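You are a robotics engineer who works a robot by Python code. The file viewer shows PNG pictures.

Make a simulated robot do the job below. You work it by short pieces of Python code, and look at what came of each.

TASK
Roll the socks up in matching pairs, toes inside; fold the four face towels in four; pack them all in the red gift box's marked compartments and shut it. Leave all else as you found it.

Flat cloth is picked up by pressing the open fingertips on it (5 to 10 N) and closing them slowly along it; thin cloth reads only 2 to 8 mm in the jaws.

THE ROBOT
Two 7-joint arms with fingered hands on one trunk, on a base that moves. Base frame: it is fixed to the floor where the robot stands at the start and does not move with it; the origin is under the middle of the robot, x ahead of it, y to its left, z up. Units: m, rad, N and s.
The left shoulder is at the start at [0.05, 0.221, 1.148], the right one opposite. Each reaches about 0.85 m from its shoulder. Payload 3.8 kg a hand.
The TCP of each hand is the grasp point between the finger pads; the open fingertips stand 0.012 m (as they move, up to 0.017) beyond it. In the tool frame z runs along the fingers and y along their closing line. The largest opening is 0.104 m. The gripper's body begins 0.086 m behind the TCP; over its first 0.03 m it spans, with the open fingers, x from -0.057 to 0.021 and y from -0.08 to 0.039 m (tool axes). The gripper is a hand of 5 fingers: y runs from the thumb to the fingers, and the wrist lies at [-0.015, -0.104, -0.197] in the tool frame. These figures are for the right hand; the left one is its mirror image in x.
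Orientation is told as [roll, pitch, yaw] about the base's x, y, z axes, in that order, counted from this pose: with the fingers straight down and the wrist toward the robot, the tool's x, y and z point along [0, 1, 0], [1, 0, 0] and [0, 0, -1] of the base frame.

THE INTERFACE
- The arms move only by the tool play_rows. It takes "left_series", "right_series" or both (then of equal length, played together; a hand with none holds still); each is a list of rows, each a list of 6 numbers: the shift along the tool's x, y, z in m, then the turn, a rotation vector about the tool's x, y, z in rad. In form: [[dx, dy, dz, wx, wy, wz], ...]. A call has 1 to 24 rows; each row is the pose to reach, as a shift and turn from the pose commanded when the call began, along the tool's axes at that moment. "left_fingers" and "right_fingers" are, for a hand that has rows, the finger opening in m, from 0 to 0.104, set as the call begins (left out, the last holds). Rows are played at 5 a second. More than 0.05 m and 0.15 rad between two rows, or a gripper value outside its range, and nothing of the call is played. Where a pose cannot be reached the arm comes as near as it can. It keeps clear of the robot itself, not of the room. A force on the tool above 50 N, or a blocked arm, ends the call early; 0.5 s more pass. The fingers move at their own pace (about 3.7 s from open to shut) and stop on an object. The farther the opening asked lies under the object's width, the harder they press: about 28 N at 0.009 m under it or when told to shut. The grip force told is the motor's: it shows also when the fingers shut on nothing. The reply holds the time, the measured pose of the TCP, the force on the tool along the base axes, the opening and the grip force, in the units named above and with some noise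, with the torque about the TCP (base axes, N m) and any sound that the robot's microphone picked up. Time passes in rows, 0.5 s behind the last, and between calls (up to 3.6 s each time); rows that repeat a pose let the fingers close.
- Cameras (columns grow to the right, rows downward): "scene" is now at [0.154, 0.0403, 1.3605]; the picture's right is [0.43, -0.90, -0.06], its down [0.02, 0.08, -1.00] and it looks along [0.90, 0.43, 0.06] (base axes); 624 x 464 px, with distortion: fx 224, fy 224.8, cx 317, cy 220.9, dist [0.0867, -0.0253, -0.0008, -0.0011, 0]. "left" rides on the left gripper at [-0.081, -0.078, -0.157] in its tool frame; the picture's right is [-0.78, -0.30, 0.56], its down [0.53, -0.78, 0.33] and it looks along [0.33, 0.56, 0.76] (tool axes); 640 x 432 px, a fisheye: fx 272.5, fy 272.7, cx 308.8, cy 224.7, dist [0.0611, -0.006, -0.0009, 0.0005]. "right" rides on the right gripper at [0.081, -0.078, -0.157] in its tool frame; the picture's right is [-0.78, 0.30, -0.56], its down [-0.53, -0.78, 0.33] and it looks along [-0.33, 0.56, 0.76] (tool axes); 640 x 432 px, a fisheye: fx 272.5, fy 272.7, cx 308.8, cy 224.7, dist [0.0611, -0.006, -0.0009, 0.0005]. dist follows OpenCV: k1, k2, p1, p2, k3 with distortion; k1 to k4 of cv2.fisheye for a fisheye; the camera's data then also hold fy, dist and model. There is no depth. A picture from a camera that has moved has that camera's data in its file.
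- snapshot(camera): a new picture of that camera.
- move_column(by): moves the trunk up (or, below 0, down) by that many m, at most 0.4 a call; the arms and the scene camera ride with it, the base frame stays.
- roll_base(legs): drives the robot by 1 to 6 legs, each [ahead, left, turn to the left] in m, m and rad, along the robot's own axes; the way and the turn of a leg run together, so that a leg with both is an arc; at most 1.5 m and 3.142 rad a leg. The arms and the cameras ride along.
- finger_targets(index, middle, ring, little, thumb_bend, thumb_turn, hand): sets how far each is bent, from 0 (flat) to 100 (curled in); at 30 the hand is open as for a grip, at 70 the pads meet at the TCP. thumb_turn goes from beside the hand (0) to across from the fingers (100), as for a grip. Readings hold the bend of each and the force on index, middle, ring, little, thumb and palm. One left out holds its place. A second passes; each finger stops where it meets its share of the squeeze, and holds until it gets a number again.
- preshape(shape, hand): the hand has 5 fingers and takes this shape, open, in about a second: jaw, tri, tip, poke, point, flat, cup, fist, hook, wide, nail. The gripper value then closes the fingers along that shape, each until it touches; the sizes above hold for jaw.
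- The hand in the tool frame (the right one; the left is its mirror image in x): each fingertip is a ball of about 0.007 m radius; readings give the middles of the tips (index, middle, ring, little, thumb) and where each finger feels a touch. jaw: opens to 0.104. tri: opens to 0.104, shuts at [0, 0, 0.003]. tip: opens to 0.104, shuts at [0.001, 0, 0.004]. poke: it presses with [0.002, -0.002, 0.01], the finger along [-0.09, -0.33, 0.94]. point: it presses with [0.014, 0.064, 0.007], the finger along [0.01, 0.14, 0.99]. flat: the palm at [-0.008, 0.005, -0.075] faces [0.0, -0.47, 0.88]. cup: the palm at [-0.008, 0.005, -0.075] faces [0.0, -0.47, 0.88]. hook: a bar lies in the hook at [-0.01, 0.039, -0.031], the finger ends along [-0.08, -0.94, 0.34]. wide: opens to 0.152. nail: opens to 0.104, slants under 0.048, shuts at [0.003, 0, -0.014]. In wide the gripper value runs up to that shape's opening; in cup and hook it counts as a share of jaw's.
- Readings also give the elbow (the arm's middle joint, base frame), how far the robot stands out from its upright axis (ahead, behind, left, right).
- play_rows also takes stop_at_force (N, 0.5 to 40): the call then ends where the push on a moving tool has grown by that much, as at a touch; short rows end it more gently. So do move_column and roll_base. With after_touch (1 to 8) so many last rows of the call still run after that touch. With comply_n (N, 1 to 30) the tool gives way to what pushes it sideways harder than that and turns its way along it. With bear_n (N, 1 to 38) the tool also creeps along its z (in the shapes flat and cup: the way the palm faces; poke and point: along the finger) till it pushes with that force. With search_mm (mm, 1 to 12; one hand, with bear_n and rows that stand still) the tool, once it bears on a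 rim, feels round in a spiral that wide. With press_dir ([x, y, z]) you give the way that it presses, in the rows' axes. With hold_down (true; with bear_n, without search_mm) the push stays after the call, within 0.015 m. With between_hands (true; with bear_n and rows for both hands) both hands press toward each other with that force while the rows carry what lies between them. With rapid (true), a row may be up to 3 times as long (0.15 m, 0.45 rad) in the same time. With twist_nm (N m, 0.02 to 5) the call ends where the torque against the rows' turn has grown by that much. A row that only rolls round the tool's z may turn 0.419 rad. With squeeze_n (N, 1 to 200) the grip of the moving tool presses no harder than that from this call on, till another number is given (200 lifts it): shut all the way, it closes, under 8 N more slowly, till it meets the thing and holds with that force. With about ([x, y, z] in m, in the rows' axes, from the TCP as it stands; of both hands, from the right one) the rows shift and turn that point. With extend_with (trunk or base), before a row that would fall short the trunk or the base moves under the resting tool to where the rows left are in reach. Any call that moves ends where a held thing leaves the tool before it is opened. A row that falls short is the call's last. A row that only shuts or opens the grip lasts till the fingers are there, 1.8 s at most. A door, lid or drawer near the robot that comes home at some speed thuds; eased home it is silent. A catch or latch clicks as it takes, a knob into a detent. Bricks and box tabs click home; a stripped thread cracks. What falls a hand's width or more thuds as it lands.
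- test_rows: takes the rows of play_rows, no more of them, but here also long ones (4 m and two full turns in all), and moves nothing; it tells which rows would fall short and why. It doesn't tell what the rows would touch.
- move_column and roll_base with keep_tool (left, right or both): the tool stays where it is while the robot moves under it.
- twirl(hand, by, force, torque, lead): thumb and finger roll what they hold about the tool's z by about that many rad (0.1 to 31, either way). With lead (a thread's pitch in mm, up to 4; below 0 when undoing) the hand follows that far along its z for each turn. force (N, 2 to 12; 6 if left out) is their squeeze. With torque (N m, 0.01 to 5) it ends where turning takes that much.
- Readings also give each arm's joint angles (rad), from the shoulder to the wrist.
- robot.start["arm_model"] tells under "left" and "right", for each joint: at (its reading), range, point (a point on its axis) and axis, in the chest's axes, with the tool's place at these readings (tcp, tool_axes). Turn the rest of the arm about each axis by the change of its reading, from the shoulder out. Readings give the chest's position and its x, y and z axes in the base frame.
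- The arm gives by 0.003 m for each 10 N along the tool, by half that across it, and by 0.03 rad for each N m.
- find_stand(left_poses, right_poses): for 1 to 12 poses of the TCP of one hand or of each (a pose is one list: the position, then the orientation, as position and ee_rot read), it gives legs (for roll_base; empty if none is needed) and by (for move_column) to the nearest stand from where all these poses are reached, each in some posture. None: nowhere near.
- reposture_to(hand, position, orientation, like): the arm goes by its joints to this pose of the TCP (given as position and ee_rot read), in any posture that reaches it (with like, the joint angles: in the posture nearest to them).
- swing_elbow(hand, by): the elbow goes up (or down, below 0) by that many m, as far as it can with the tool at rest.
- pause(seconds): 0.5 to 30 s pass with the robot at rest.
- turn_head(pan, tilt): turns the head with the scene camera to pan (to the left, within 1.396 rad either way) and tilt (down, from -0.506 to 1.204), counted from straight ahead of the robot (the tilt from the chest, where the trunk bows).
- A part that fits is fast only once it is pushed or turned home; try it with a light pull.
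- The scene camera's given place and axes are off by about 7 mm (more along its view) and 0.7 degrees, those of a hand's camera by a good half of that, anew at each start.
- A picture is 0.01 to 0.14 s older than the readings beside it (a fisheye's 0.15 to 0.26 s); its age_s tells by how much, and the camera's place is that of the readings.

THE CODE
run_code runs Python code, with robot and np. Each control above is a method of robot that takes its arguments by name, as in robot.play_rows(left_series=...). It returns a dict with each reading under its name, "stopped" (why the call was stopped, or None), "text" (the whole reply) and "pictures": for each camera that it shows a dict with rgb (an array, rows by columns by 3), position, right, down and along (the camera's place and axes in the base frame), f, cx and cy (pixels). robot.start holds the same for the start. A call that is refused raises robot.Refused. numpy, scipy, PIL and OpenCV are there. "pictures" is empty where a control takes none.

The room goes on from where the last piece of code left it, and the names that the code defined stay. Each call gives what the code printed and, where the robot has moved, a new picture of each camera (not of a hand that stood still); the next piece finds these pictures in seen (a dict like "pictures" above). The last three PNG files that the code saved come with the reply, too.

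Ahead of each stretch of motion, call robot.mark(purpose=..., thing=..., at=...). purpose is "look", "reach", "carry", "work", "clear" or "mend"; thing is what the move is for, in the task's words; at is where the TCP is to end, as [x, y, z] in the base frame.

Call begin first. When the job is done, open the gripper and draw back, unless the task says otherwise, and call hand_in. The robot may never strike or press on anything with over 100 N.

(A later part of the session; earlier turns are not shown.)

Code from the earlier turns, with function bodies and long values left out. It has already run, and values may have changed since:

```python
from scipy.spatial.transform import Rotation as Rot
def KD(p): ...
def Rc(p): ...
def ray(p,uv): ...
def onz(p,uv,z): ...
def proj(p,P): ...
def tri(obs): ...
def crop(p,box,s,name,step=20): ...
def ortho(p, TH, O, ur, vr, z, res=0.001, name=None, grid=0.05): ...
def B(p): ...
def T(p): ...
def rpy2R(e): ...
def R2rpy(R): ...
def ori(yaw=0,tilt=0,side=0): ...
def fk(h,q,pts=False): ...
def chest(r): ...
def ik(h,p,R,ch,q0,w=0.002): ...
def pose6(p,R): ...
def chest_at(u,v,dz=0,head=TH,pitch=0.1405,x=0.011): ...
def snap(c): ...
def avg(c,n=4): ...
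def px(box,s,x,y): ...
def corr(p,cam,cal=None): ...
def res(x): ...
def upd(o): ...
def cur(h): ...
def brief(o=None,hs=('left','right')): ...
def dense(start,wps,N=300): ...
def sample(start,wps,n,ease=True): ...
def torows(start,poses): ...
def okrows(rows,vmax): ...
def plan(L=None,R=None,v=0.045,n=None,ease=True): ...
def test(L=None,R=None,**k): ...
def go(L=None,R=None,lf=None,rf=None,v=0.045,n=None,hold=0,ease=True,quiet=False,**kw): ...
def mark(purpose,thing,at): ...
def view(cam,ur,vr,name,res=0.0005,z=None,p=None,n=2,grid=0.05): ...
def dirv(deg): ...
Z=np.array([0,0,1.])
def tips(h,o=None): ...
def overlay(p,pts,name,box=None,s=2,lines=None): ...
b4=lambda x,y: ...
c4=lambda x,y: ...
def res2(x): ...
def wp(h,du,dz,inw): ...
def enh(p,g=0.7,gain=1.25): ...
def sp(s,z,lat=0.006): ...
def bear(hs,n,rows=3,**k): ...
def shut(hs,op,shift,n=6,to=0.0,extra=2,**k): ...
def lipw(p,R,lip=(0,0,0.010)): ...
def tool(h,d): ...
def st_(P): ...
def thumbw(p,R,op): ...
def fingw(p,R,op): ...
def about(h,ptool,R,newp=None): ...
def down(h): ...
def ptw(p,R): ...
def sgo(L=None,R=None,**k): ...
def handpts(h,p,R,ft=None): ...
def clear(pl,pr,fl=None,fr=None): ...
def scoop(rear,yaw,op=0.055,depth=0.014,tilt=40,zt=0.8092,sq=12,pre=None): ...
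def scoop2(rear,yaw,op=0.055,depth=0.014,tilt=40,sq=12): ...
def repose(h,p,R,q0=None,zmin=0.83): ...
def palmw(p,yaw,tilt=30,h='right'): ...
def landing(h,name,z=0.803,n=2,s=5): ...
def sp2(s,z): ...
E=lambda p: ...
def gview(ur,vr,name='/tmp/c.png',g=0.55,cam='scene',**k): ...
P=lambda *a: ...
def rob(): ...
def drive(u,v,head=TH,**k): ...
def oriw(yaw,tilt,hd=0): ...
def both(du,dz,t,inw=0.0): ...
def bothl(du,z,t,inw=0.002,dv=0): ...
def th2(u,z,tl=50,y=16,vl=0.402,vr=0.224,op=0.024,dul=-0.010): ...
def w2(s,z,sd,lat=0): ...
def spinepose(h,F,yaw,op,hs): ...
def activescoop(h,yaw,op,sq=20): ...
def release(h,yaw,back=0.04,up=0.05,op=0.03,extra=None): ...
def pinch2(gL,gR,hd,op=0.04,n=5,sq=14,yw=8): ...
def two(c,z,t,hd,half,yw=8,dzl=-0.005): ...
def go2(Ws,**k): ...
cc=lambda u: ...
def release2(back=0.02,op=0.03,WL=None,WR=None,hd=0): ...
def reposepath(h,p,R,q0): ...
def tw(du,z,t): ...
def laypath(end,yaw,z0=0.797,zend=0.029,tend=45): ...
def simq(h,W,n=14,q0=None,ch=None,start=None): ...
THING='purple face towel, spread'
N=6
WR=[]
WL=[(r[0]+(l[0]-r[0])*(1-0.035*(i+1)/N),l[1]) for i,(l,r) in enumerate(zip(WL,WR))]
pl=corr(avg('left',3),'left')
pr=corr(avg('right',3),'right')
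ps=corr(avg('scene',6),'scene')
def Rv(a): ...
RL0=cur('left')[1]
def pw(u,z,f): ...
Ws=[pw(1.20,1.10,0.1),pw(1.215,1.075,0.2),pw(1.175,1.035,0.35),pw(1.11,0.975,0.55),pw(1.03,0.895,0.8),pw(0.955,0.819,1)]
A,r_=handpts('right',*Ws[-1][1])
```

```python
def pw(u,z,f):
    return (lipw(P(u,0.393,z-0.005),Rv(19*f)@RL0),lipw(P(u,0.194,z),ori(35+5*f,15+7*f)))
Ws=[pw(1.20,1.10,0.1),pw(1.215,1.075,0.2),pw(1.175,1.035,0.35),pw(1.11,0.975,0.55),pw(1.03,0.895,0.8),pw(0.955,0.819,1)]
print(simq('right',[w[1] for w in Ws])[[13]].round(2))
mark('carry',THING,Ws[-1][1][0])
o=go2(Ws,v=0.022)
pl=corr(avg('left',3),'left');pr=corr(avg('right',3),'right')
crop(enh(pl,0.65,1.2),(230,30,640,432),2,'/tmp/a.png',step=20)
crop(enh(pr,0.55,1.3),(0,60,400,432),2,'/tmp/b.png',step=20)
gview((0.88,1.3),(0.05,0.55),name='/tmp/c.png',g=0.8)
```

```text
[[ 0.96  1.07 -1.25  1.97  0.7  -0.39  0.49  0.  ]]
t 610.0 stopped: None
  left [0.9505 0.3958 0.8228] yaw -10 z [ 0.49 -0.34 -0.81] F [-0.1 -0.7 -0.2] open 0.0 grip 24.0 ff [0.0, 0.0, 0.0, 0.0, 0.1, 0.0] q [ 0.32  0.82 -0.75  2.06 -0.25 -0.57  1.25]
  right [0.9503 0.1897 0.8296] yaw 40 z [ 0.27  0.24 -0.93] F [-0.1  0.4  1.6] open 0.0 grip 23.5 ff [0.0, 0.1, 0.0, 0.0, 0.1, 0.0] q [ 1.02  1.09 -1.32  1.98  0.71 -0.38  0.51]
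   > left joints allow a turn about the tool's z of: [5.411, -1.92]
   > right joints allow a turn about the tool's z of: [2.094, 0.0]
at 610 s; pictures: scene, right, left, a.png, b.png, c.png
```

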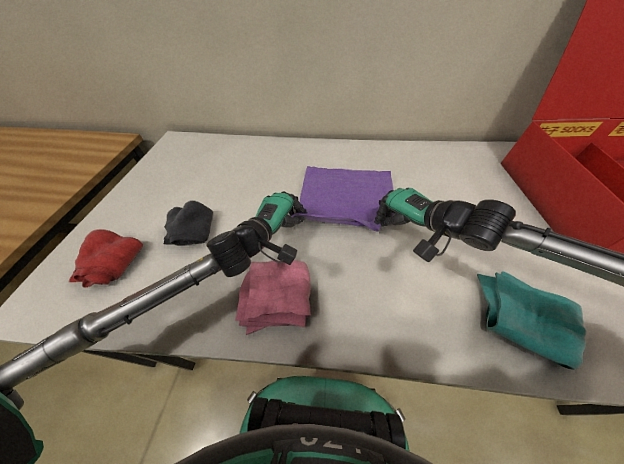

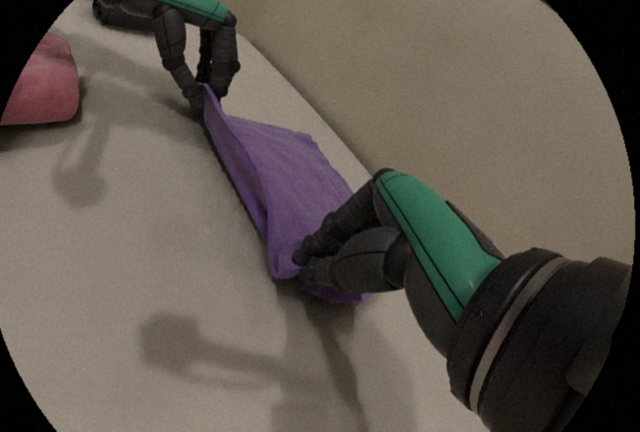

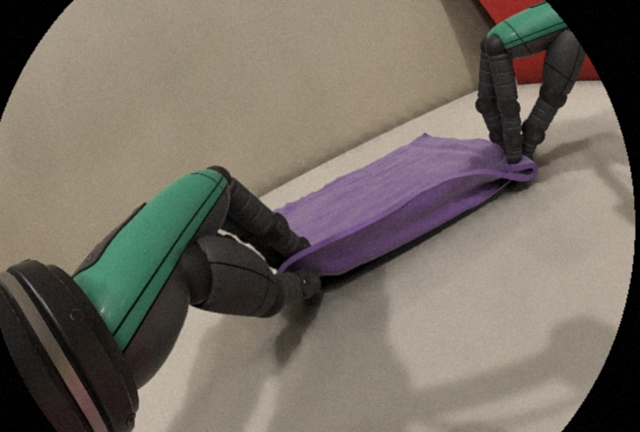

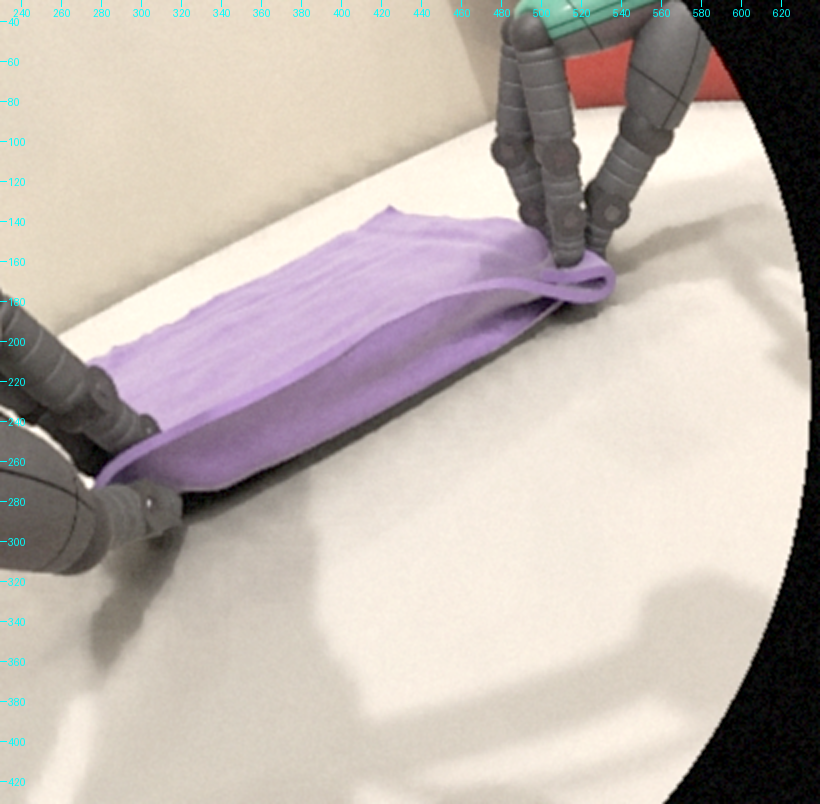

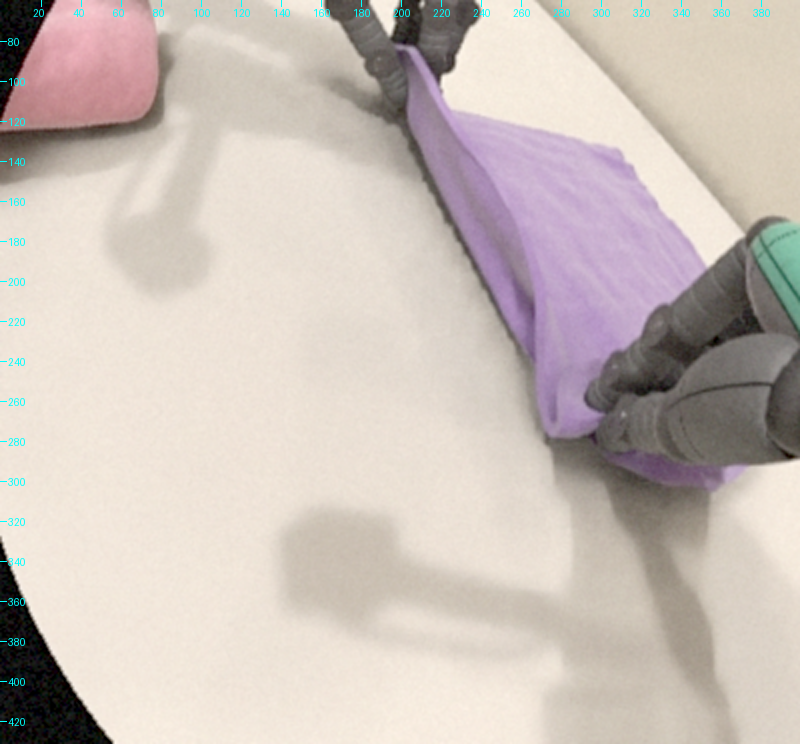

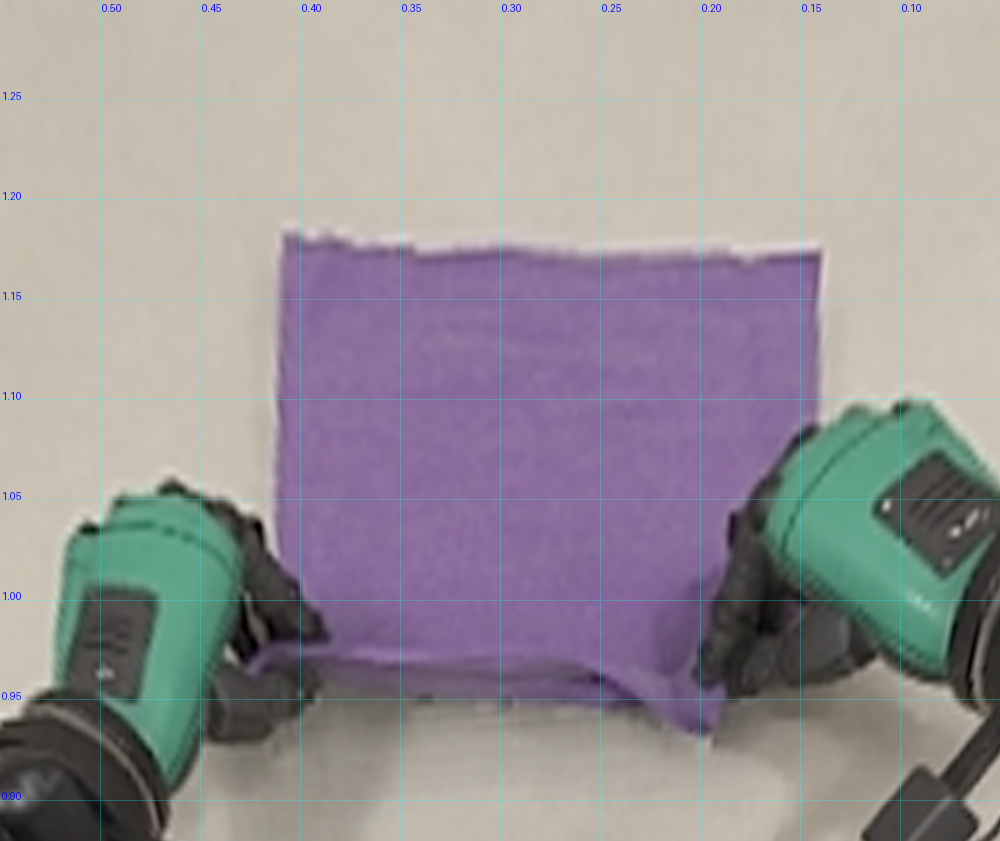

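```python
pL,RL=cur('left');pR,RR=cur('right')
mark('clear',THING,pR+P(-0.05,-0.04,0.05))
o=go(L=[(pL+P(-0.014,0.002,0.005),RL)],R=[(pR-dirv(40)*0.014+Z*0.002,RR)],lf=0.03,rf=0.03,n=4,quiet=True)
WL=[(pL+P(-0.04,0.004,0.004),RL),(pL+P(-0.07,0.008,0.008),RL),(P(0.90,0.41,0.885),ori(-10,15,-8))]
WR=[(pR-dirv(40)*0.04+Z*0.001,RR),(pR-dirv(40)*0.07+Z*0.004,ori(38,18)),(P(0.915,0.15,0.885),ori(22,10))]
o=sgo(L=WL,R=WR,v=0.02)
pl=corr(avg('left',3),'left');pr=corr(avg('right',3),'right')
crop(enh(pl,0.65,1.2),(230,30,640,432),2,'/tmp/a.png',step=20)
crop(enh(pr,0.55,1.3),(0,60,400,432),2,'/tmp/b.png',step=20)
gview((0.85,1.25),(0.05,0.55),name='/tmp/c.png',g=0.8)
```

```text
t 614.1 stopped: None
  left [0.9001 0.4102 0.8861] yaw -10 z [ 0.23 -0.19 -0.95] F [-0.1 -0.  -0.2] open 0.0296 grip 0.0 ff [0.1, 0.1, 0.0, 0.1, 0.1, 0.0] q [ 0.54  0.93 -0.74  2.34  0.35 -1.13  0.99]
  right [0.9144 0.1498 0.8854] yaw 22 z [ 0.17  0.07 -0.98] F [ 0.4 -0.3  0.7] open 0.03 grip 0.1 ff [0.1, 0.0, 0.1, 0.0, 0.1, 0.0] q [ 1.09  1.2  -1.21  2.25  0.68 -0.9   0.84]
   > left joints allow a turn about the tool's z of: [4.014, -1.047]
   > right joints allow a turn about the tool's z of: [2.094, -3.665]
at 614 s; pictures: scene, right, left, a.png, b.png, c.png
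```

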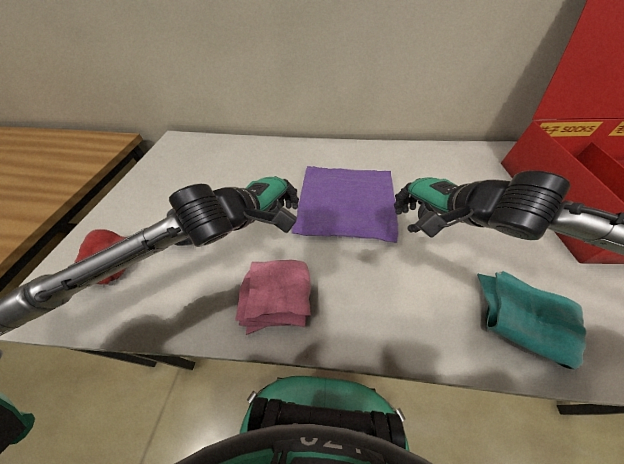

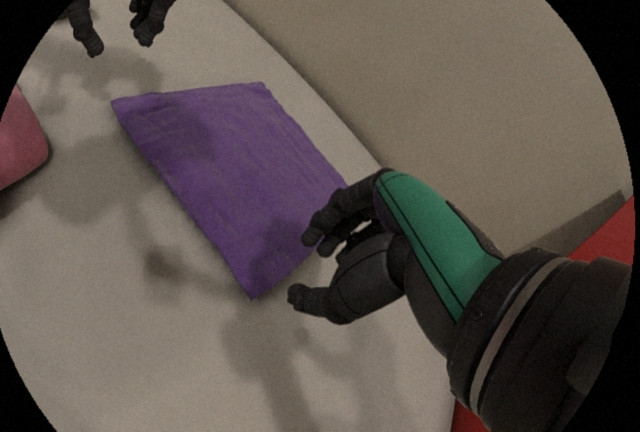

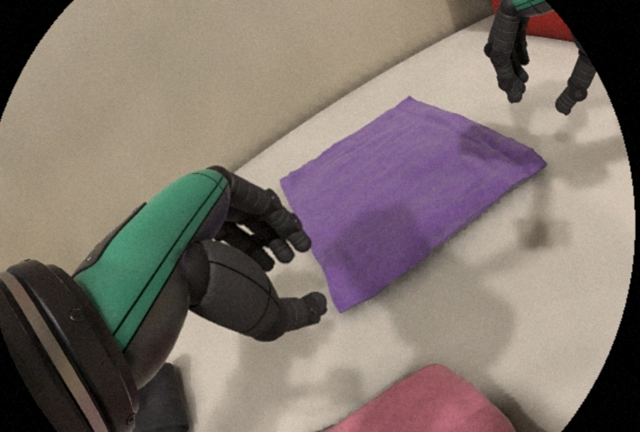

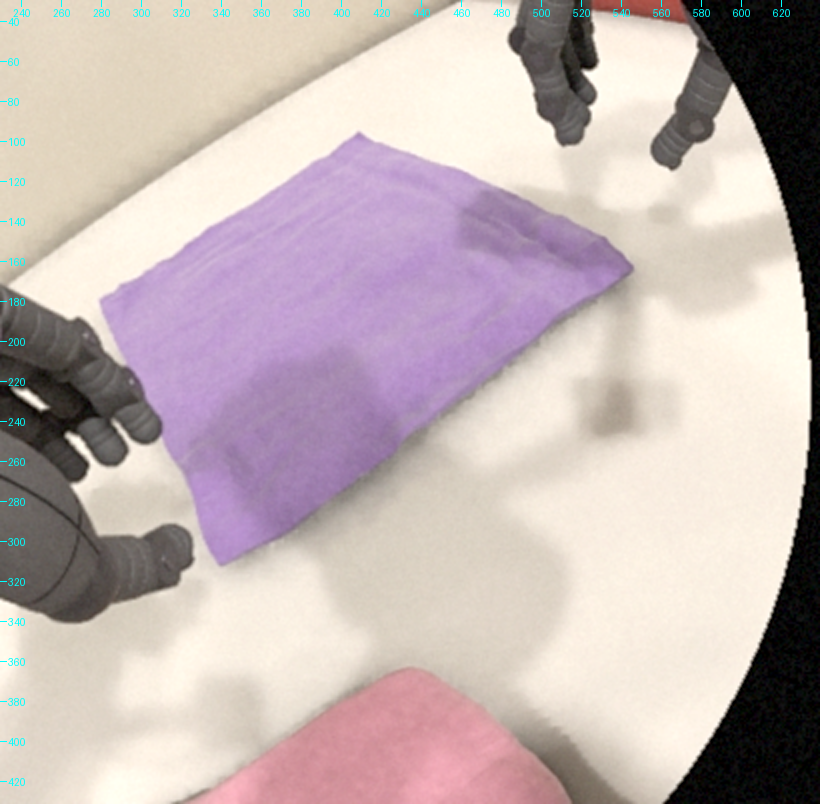

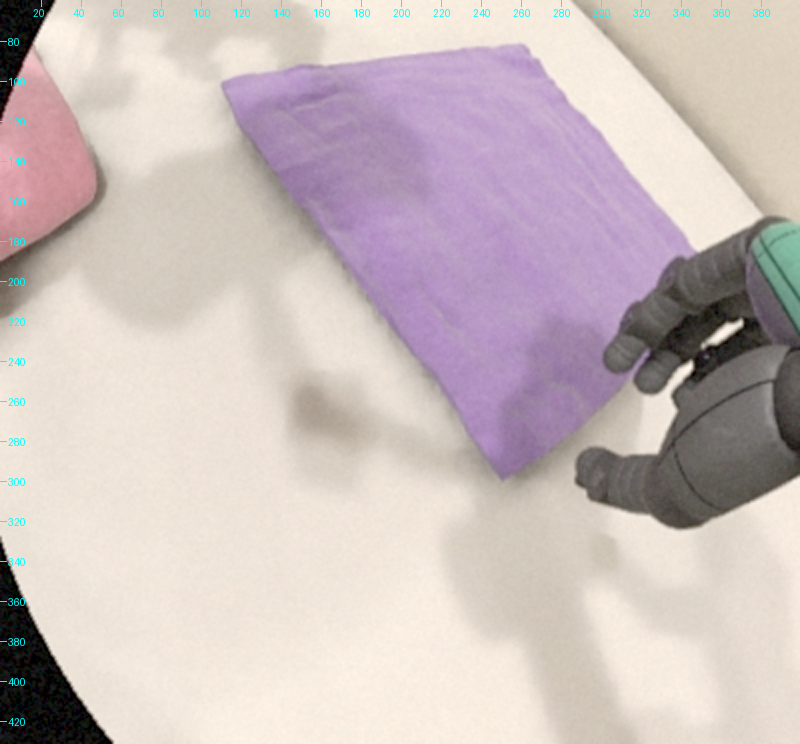

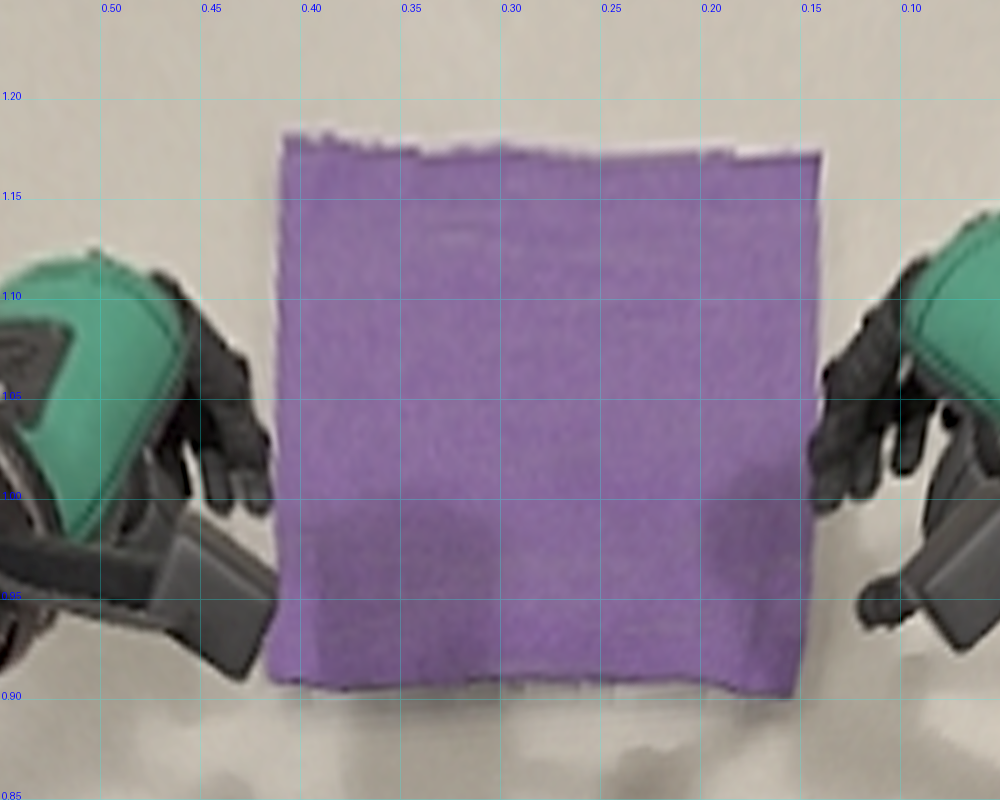

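```python
print(T(onz(pl,[(279.5,179),(338.5,311.5),(408.5,96),(546,163)],0.799)).round(3))
print(T(onz(pr,[(262,82),(110,101.5),(251,298)],0.804)).round(3))
THING='purple face towel, first fold'
gL=P(1.044,0.383,0);gR=P(1.041,0.172,0);hd=-1.0;yw=8;op=0.052
print(clear((gL+Z*0.812,oriw(-yw,0,hd)),(gR+Z*0.817,oriw(yw,0,hd))))
mark('reach',THING,gR+Z*0.817)
o=sgo(R=[(gR+P(-0.03,0,0.875),oriw(yw,0,hd)),(gR+Z*0.845,oriw(yw,0,hd)),(gR+Z*0.824,oriw(yw,0,hd))],L=[(gL+P(-0.03,0.003,0.87),oriw(-yw,0,hd)),(gL+Z*0.84,oriw(-yw,0,hd)),(gL+Z*0.819,oriw(-yw,0,hd))],lf=op,rf=op,v=0.03)
gview((0.85,1.25),(0.05,0.55),name='/tmp/a.png',g=0.7,cam='left',z=0.799,res=0.0006)
gview((0.85,1.25),(0.05,0.55),name='/tmp/b.png',g=0.7,cam='right',z=0.804,res=0.0006)
```

```text
[[1.195 0.409 0.799]
 [0.913 0.419 0.799]
 [1.176 0.138 0.799]
 [0.901 0.153 0.799]]
[[1.199 0.408 0.804]
 [0.918 0.414 0.804]
 [0.908 0.153 0.804]]
(np.float64(0.016), np.int64(15), np.int64(15))
t 617.0 stopped: None
  left [1.0437 0.3832 0.819 ] yaw -9 z [ 0.  0. -1.] F [-0.4 -0.  -0.1] open 0.0512 grip 0.0 ff [0.1, 0.1, 0.1, 0.1, 0.0, 0.1] q [ 0.95  0.44 -0.91  1.52  0.48 -1.23  0.66]
  right [1.0408 0.1721 0.8238] yaw 7 z [ 0. -0. -1.] F [ 0.4 -0.4  1. ] open 0.0496 grip 0.1 ff [0.0, 0.0, 0.1, 0.1, 0.1, 0.1] q [ 1.19  0.68 -1.25  1.58  0.71 -1.08  0.83]
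   > left joints allow a turn about the tool's z of: [1.571, -1.745]
   > right joints allow a turn about the tool's z of: [1.92, -1.745]
at 617 s; pictures: scene, right, left, a.png, b.png
```

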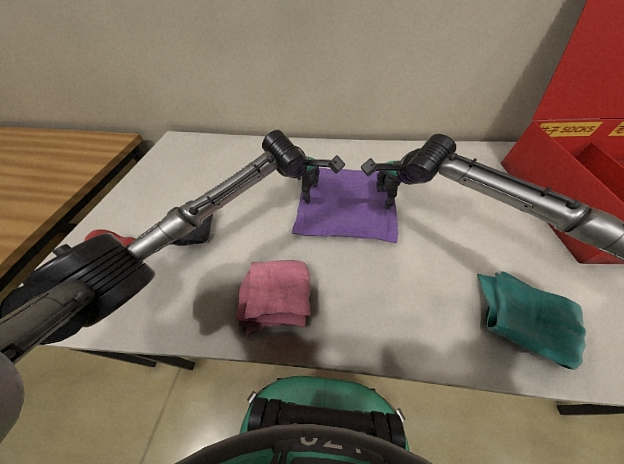

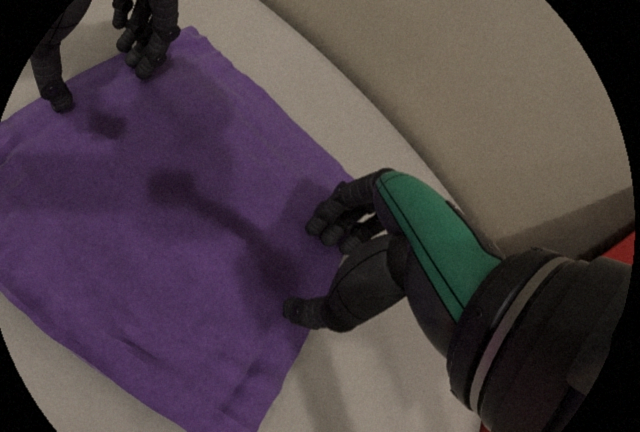

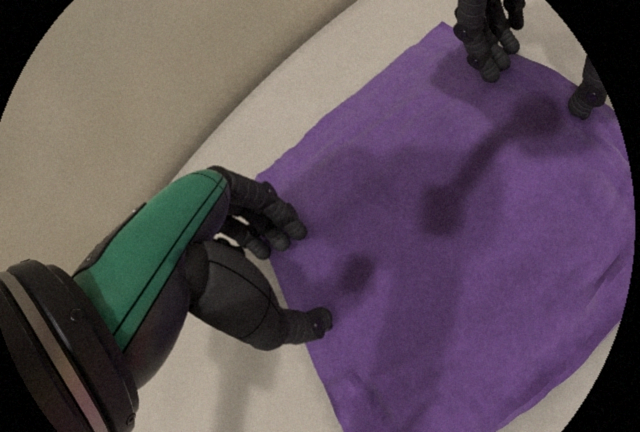

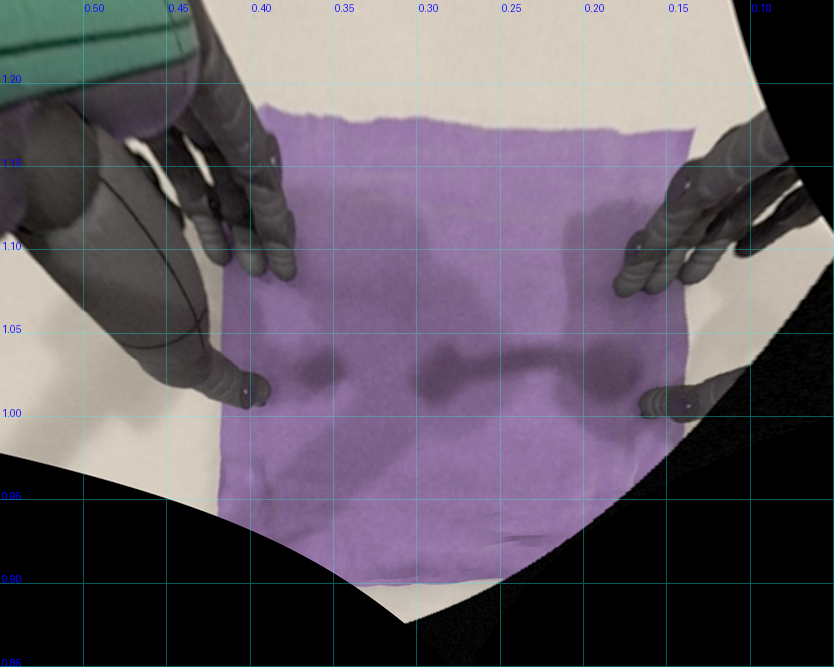

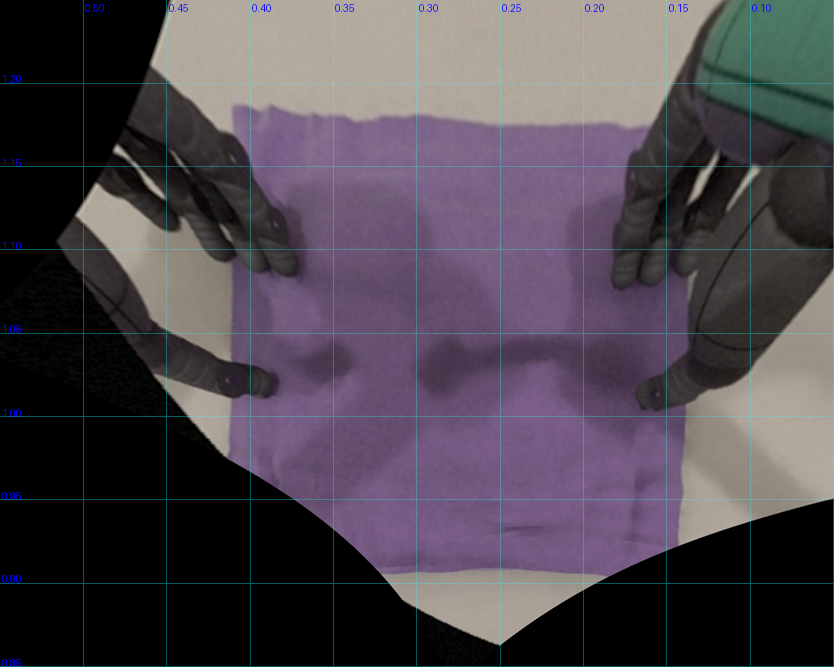

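```python
mark('work',THING,P(1.10,0.175,0.96))
o=bear(('left','right'),6,5)
o=shut(('left','right'),0.051,0.0,n=6,extra=3,squeeze_n=24);brief(o)
crop(enh(avg('left',2)),(200,20,640,400),2,'/tmp/a.png')
c0=(gL+gR)/2;half=np.linalg.norm(gL-gR)/2-0.003
o=go2([tw(0,0.84,0),tw(0.01,0.90,0),tw(0.06,0.958,3)],v=0.022)
crop(enh(avg('right',2)),(0,20,440,400),2,'/tmp/b.png')
crop(enh(avg('scene',4)),(260,80,420,220),6,'/tmp/c.png')
```

```text
t 623.6 stopped: None
  left [1.0433 0.3823 0.8111] yaw -9 z [ 0.01  0.   -1.  ] F [ 0.3 -0.8  5.5] open 0.0 grip 24.3 ff [0.0, 0.1, 0.0, 0.1, 0.0, 0.0] q [ 0.94  0.44 -0.91  1.51  0.47 -1.21  0.66]
  right [1.0415 0.1724 0.818 ] yaw 7 z [ 0.01 -0.   -1.  ] F [-0.1 -0.8  6.6] open 0.0 grip 23.9 ff [0.0, 0.1, 0.0, 0.0, 0.0, 0.0] q [ 1.18  0.68 -1.25  1.57  0.7  -1.07  0.83]
   > left joints allow a turn about the tool's z of: [1.571, -1.745]
   > right joints allow a turn about the tool's z of: [1.92, -1.745]
t 626.3 stopped: None
  left [1.1057 0.3802 0.959 ] yaw -9 z [ 0.04  0.   -1.  ] F [-0.5 -0.  -0.1] open 0.0 grip 23.9 ff [0.0, 0.0, 0.1, 0.0, 0.0, 0.0] q [ 1.24  0.31 -0.81  1.32  0.58 -1.38  0.52]
  right [1.1007 0.1732 0.9643] yaw 7 z [ 0.05  0.   -1.  ] F [ 0.3 -0.2  0.9] open 0.0 grip 24.1 ff [0.0, 0.0, 0.0, 0.0, 0.0, 0.1] q [ 1.43  0.57 -1.14  1.41  0.87 -1.24  0.65]
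   > left joints allow a turn about the tool's z of: [1.222, -1.396]
   > right joints allow a turn about the tool's z of: [1.571, -1.396]
at 629 s; pictures: scene, right, left, a.png, b.png, c.png
```

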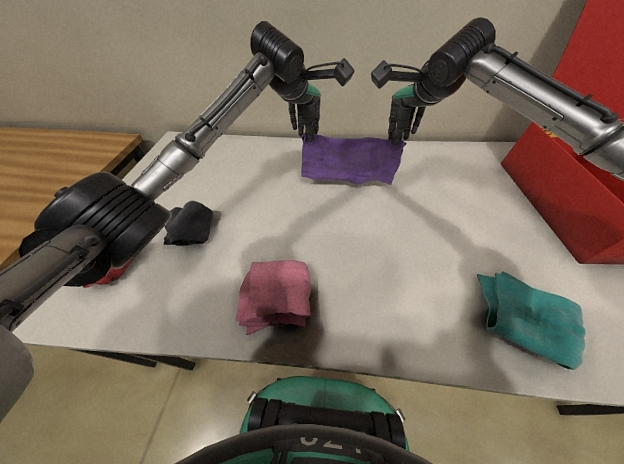

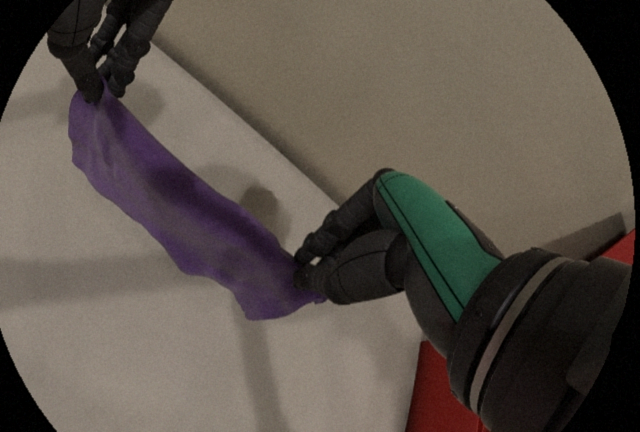

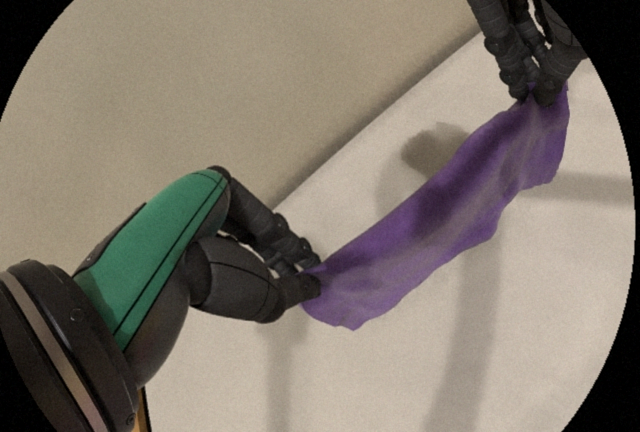

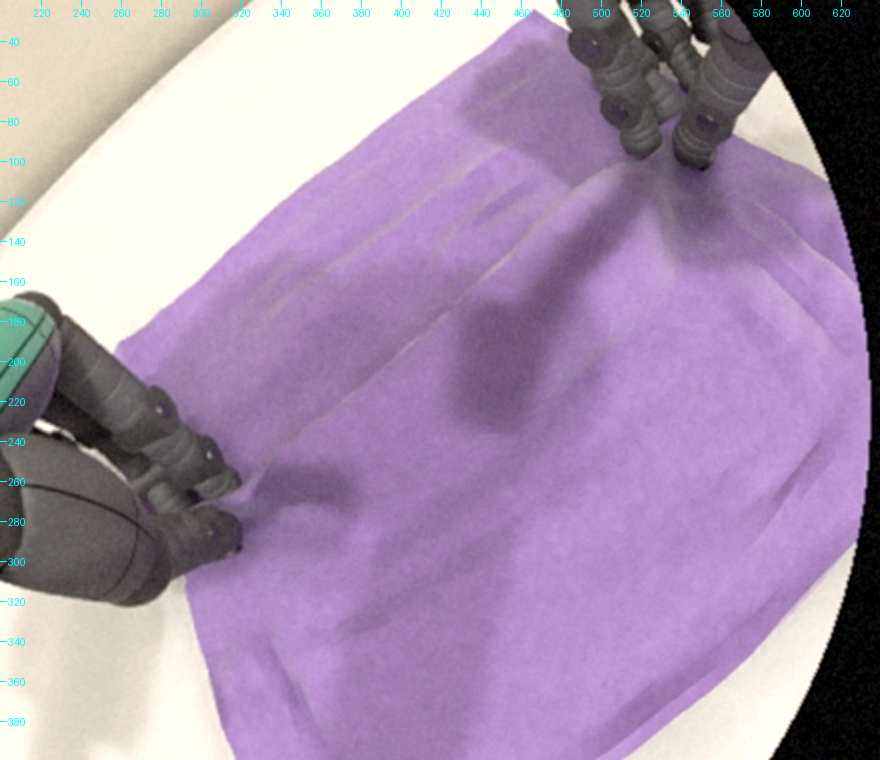

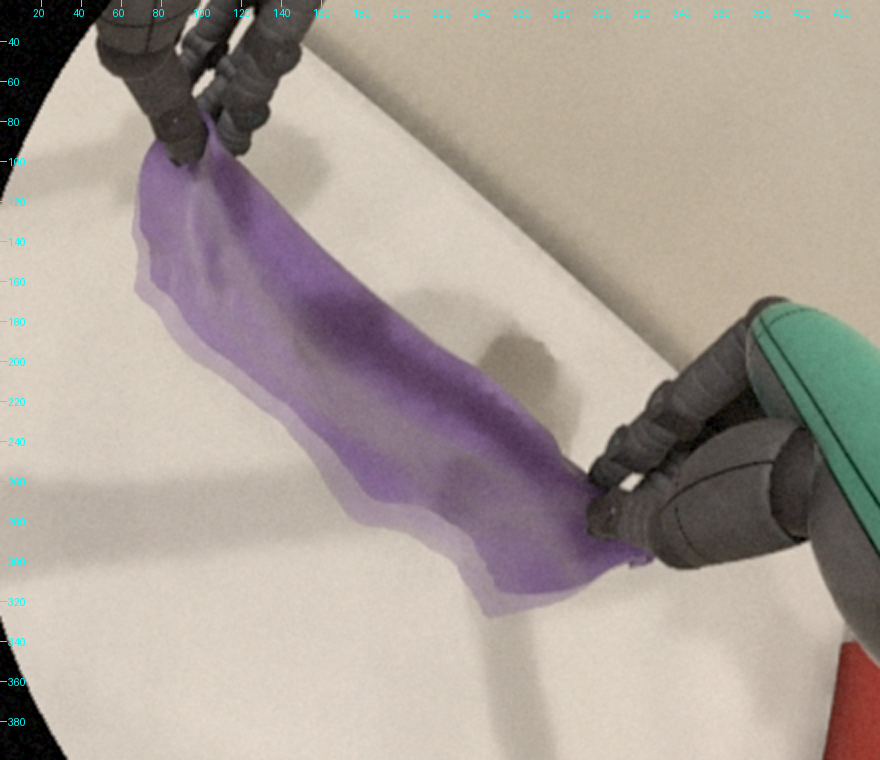

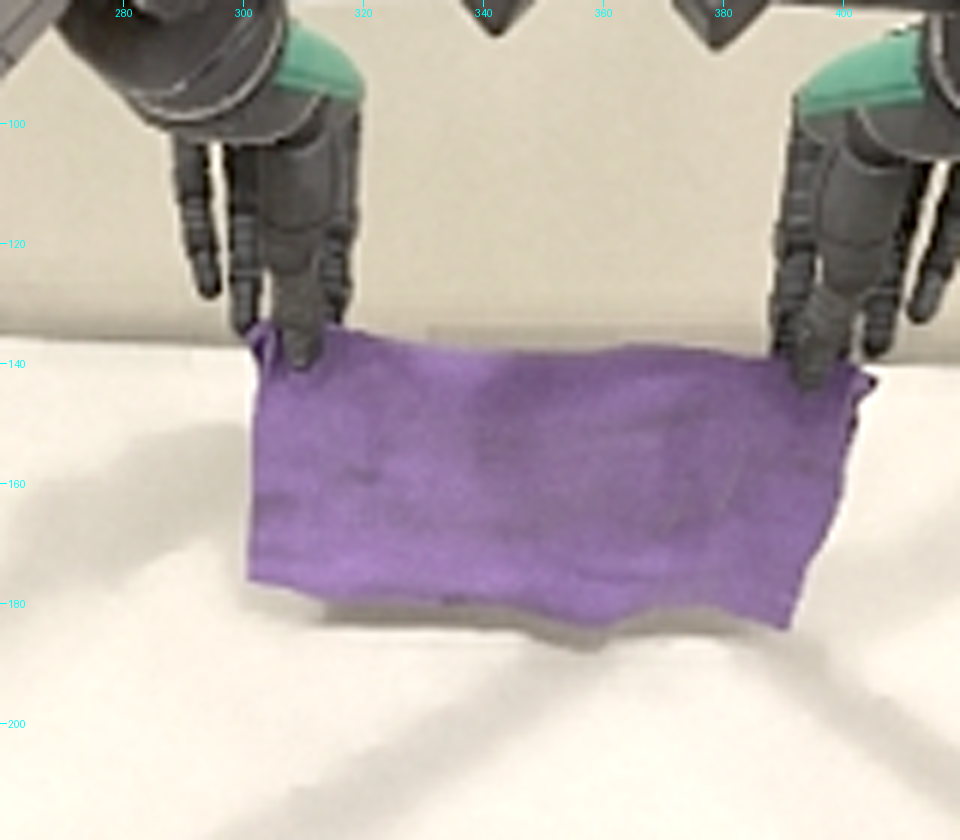

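```python
half+=0.0005
Ws=[tw(0.042,0.93,14),tw(0.002,0.90,26),tw(-0.048,0.858,36),tw(-0.095,0.817,42)]
mark('work',THING,Ws[-1][1][0])
o=go2(Ws,v=0.018)
gview((0.85,1.2),(0.05,0.55),name='/tmp/c.png',g=0.8)
```

```text
t 632.6 stopped: None
  left [0.9429 0.3823 0.8187] yaw -12 z [ 0.67 -0.01 -0.74] F [-0.4  0.1  0.1] open 0.0 grip 23.8 ff [0.0, 0.0, 0.0, 0.1, 0.1, 0.0] q [ 0.41  0.7  -1.02  2.05 -0.75 -0.97  1.35]
  right [0.9391 0.1765 0.8251] yaw 10 z [ 0.67 -0.01 -0.75] F [0.8 0.1 1.9] open 0.0 grip 23.5 ff [0.0, 0.1, 0.0, 0.1, 0.1, 0.1] q [ 0.72  0.94 -1.35  2.12 -0.67 -1.09  1.61]
   > left joints allow a turn about the tool's z of: [1.92, -1.92]
   > right joints allow a turn about the tool's z of: [2.618, -1.571]
at 633 s; pictures: scene, right, left, c.png
```

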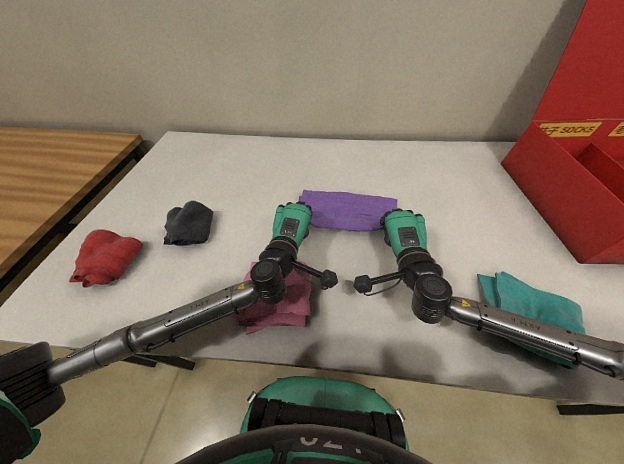

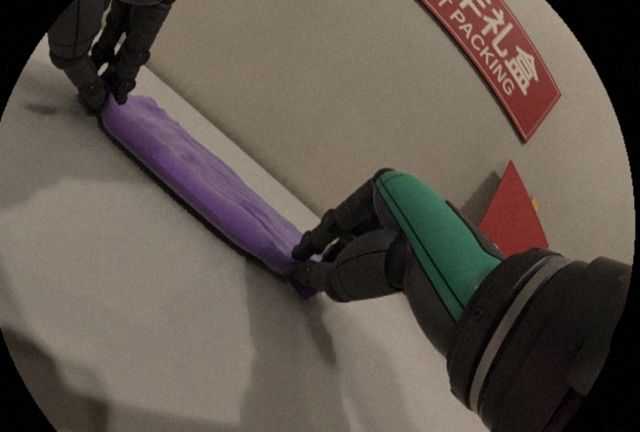

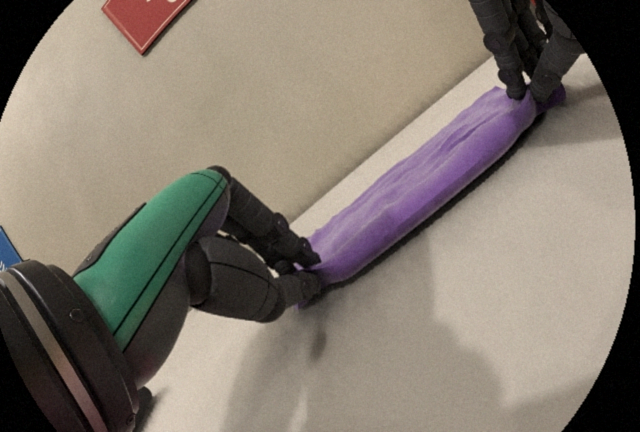

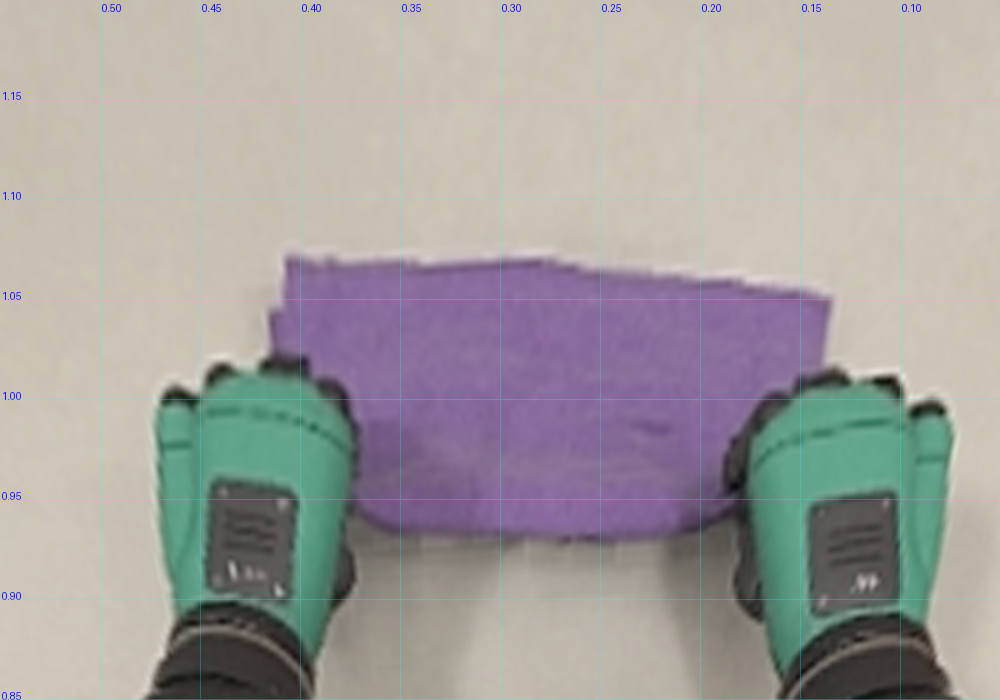

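```python
WR=[(P(0.92,0.14,0.88),ori(12,30)),(P(0.95,0.0,0.96),ori(15,8))]
WL=[(P(0.915,0.40,0.88),ori(-18,28)),(P(0.965,0.35,0.90),ori(-62,8)),(P(0.995,0.28,0.872),ori(-92,0))]
print([clear(a,b)[0] for a,b in zip(sample(cur('left'),WL,8),sample(cur('right'),WR,8))])
o=release2(WL=WL,WR=WR,hd=hd)
gview((0.85,1.2),(0.05,0.55),name='/tmp/c.png',g=0.8)
gview((0.85,1.2),(0.05,0.55),name='/tmp/a.png',g=0.7,cam='right')
gview((0.85,1.2),(0.05,0.55),name='/tmp/b.png',g=0.7,cam='left')
```

```text
[np.float64(0.032), np.float64(0.095), np.float64(0.15), np.float64(0.189), np.float64(0.211), np.float64(0.214), np.float64(0.214), np.float64(0.215)]
t 637.4 stopped: None
  left [0.9951 0.2806 0.8725] yaw -92 z [ 0. -0. -1.] F [-0.   0.1  0.1] open 0.0312 grip 0.0 ff [0.0, 0.1, 0.0, 0.0, 0.0, 0.1] q [ 1.33  0.31 -1.18  1.14  1.64 -1.23 -0.92]
  right [0.9489 0.0009 0.9606] yaw 15 z [ 0.14  0.03 -0.99] F [ 0.3 -0.3  0.5] open 0.0308 grip 0.1 ff [0.0, 0.0, 0.0, 0.0, 0.0, 0.0] q [ 1.19  1.47 -1.06  2.07  1.22 -0.85  0.44]
   > left joints allow a turn about the tool's z of: [0.524, -3.142]
   > right joints allow a turn about the tool's z of: [2.618, -3.316]
at 637 s; pictures: scene, right, left, c.png, a.png, b.png
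```

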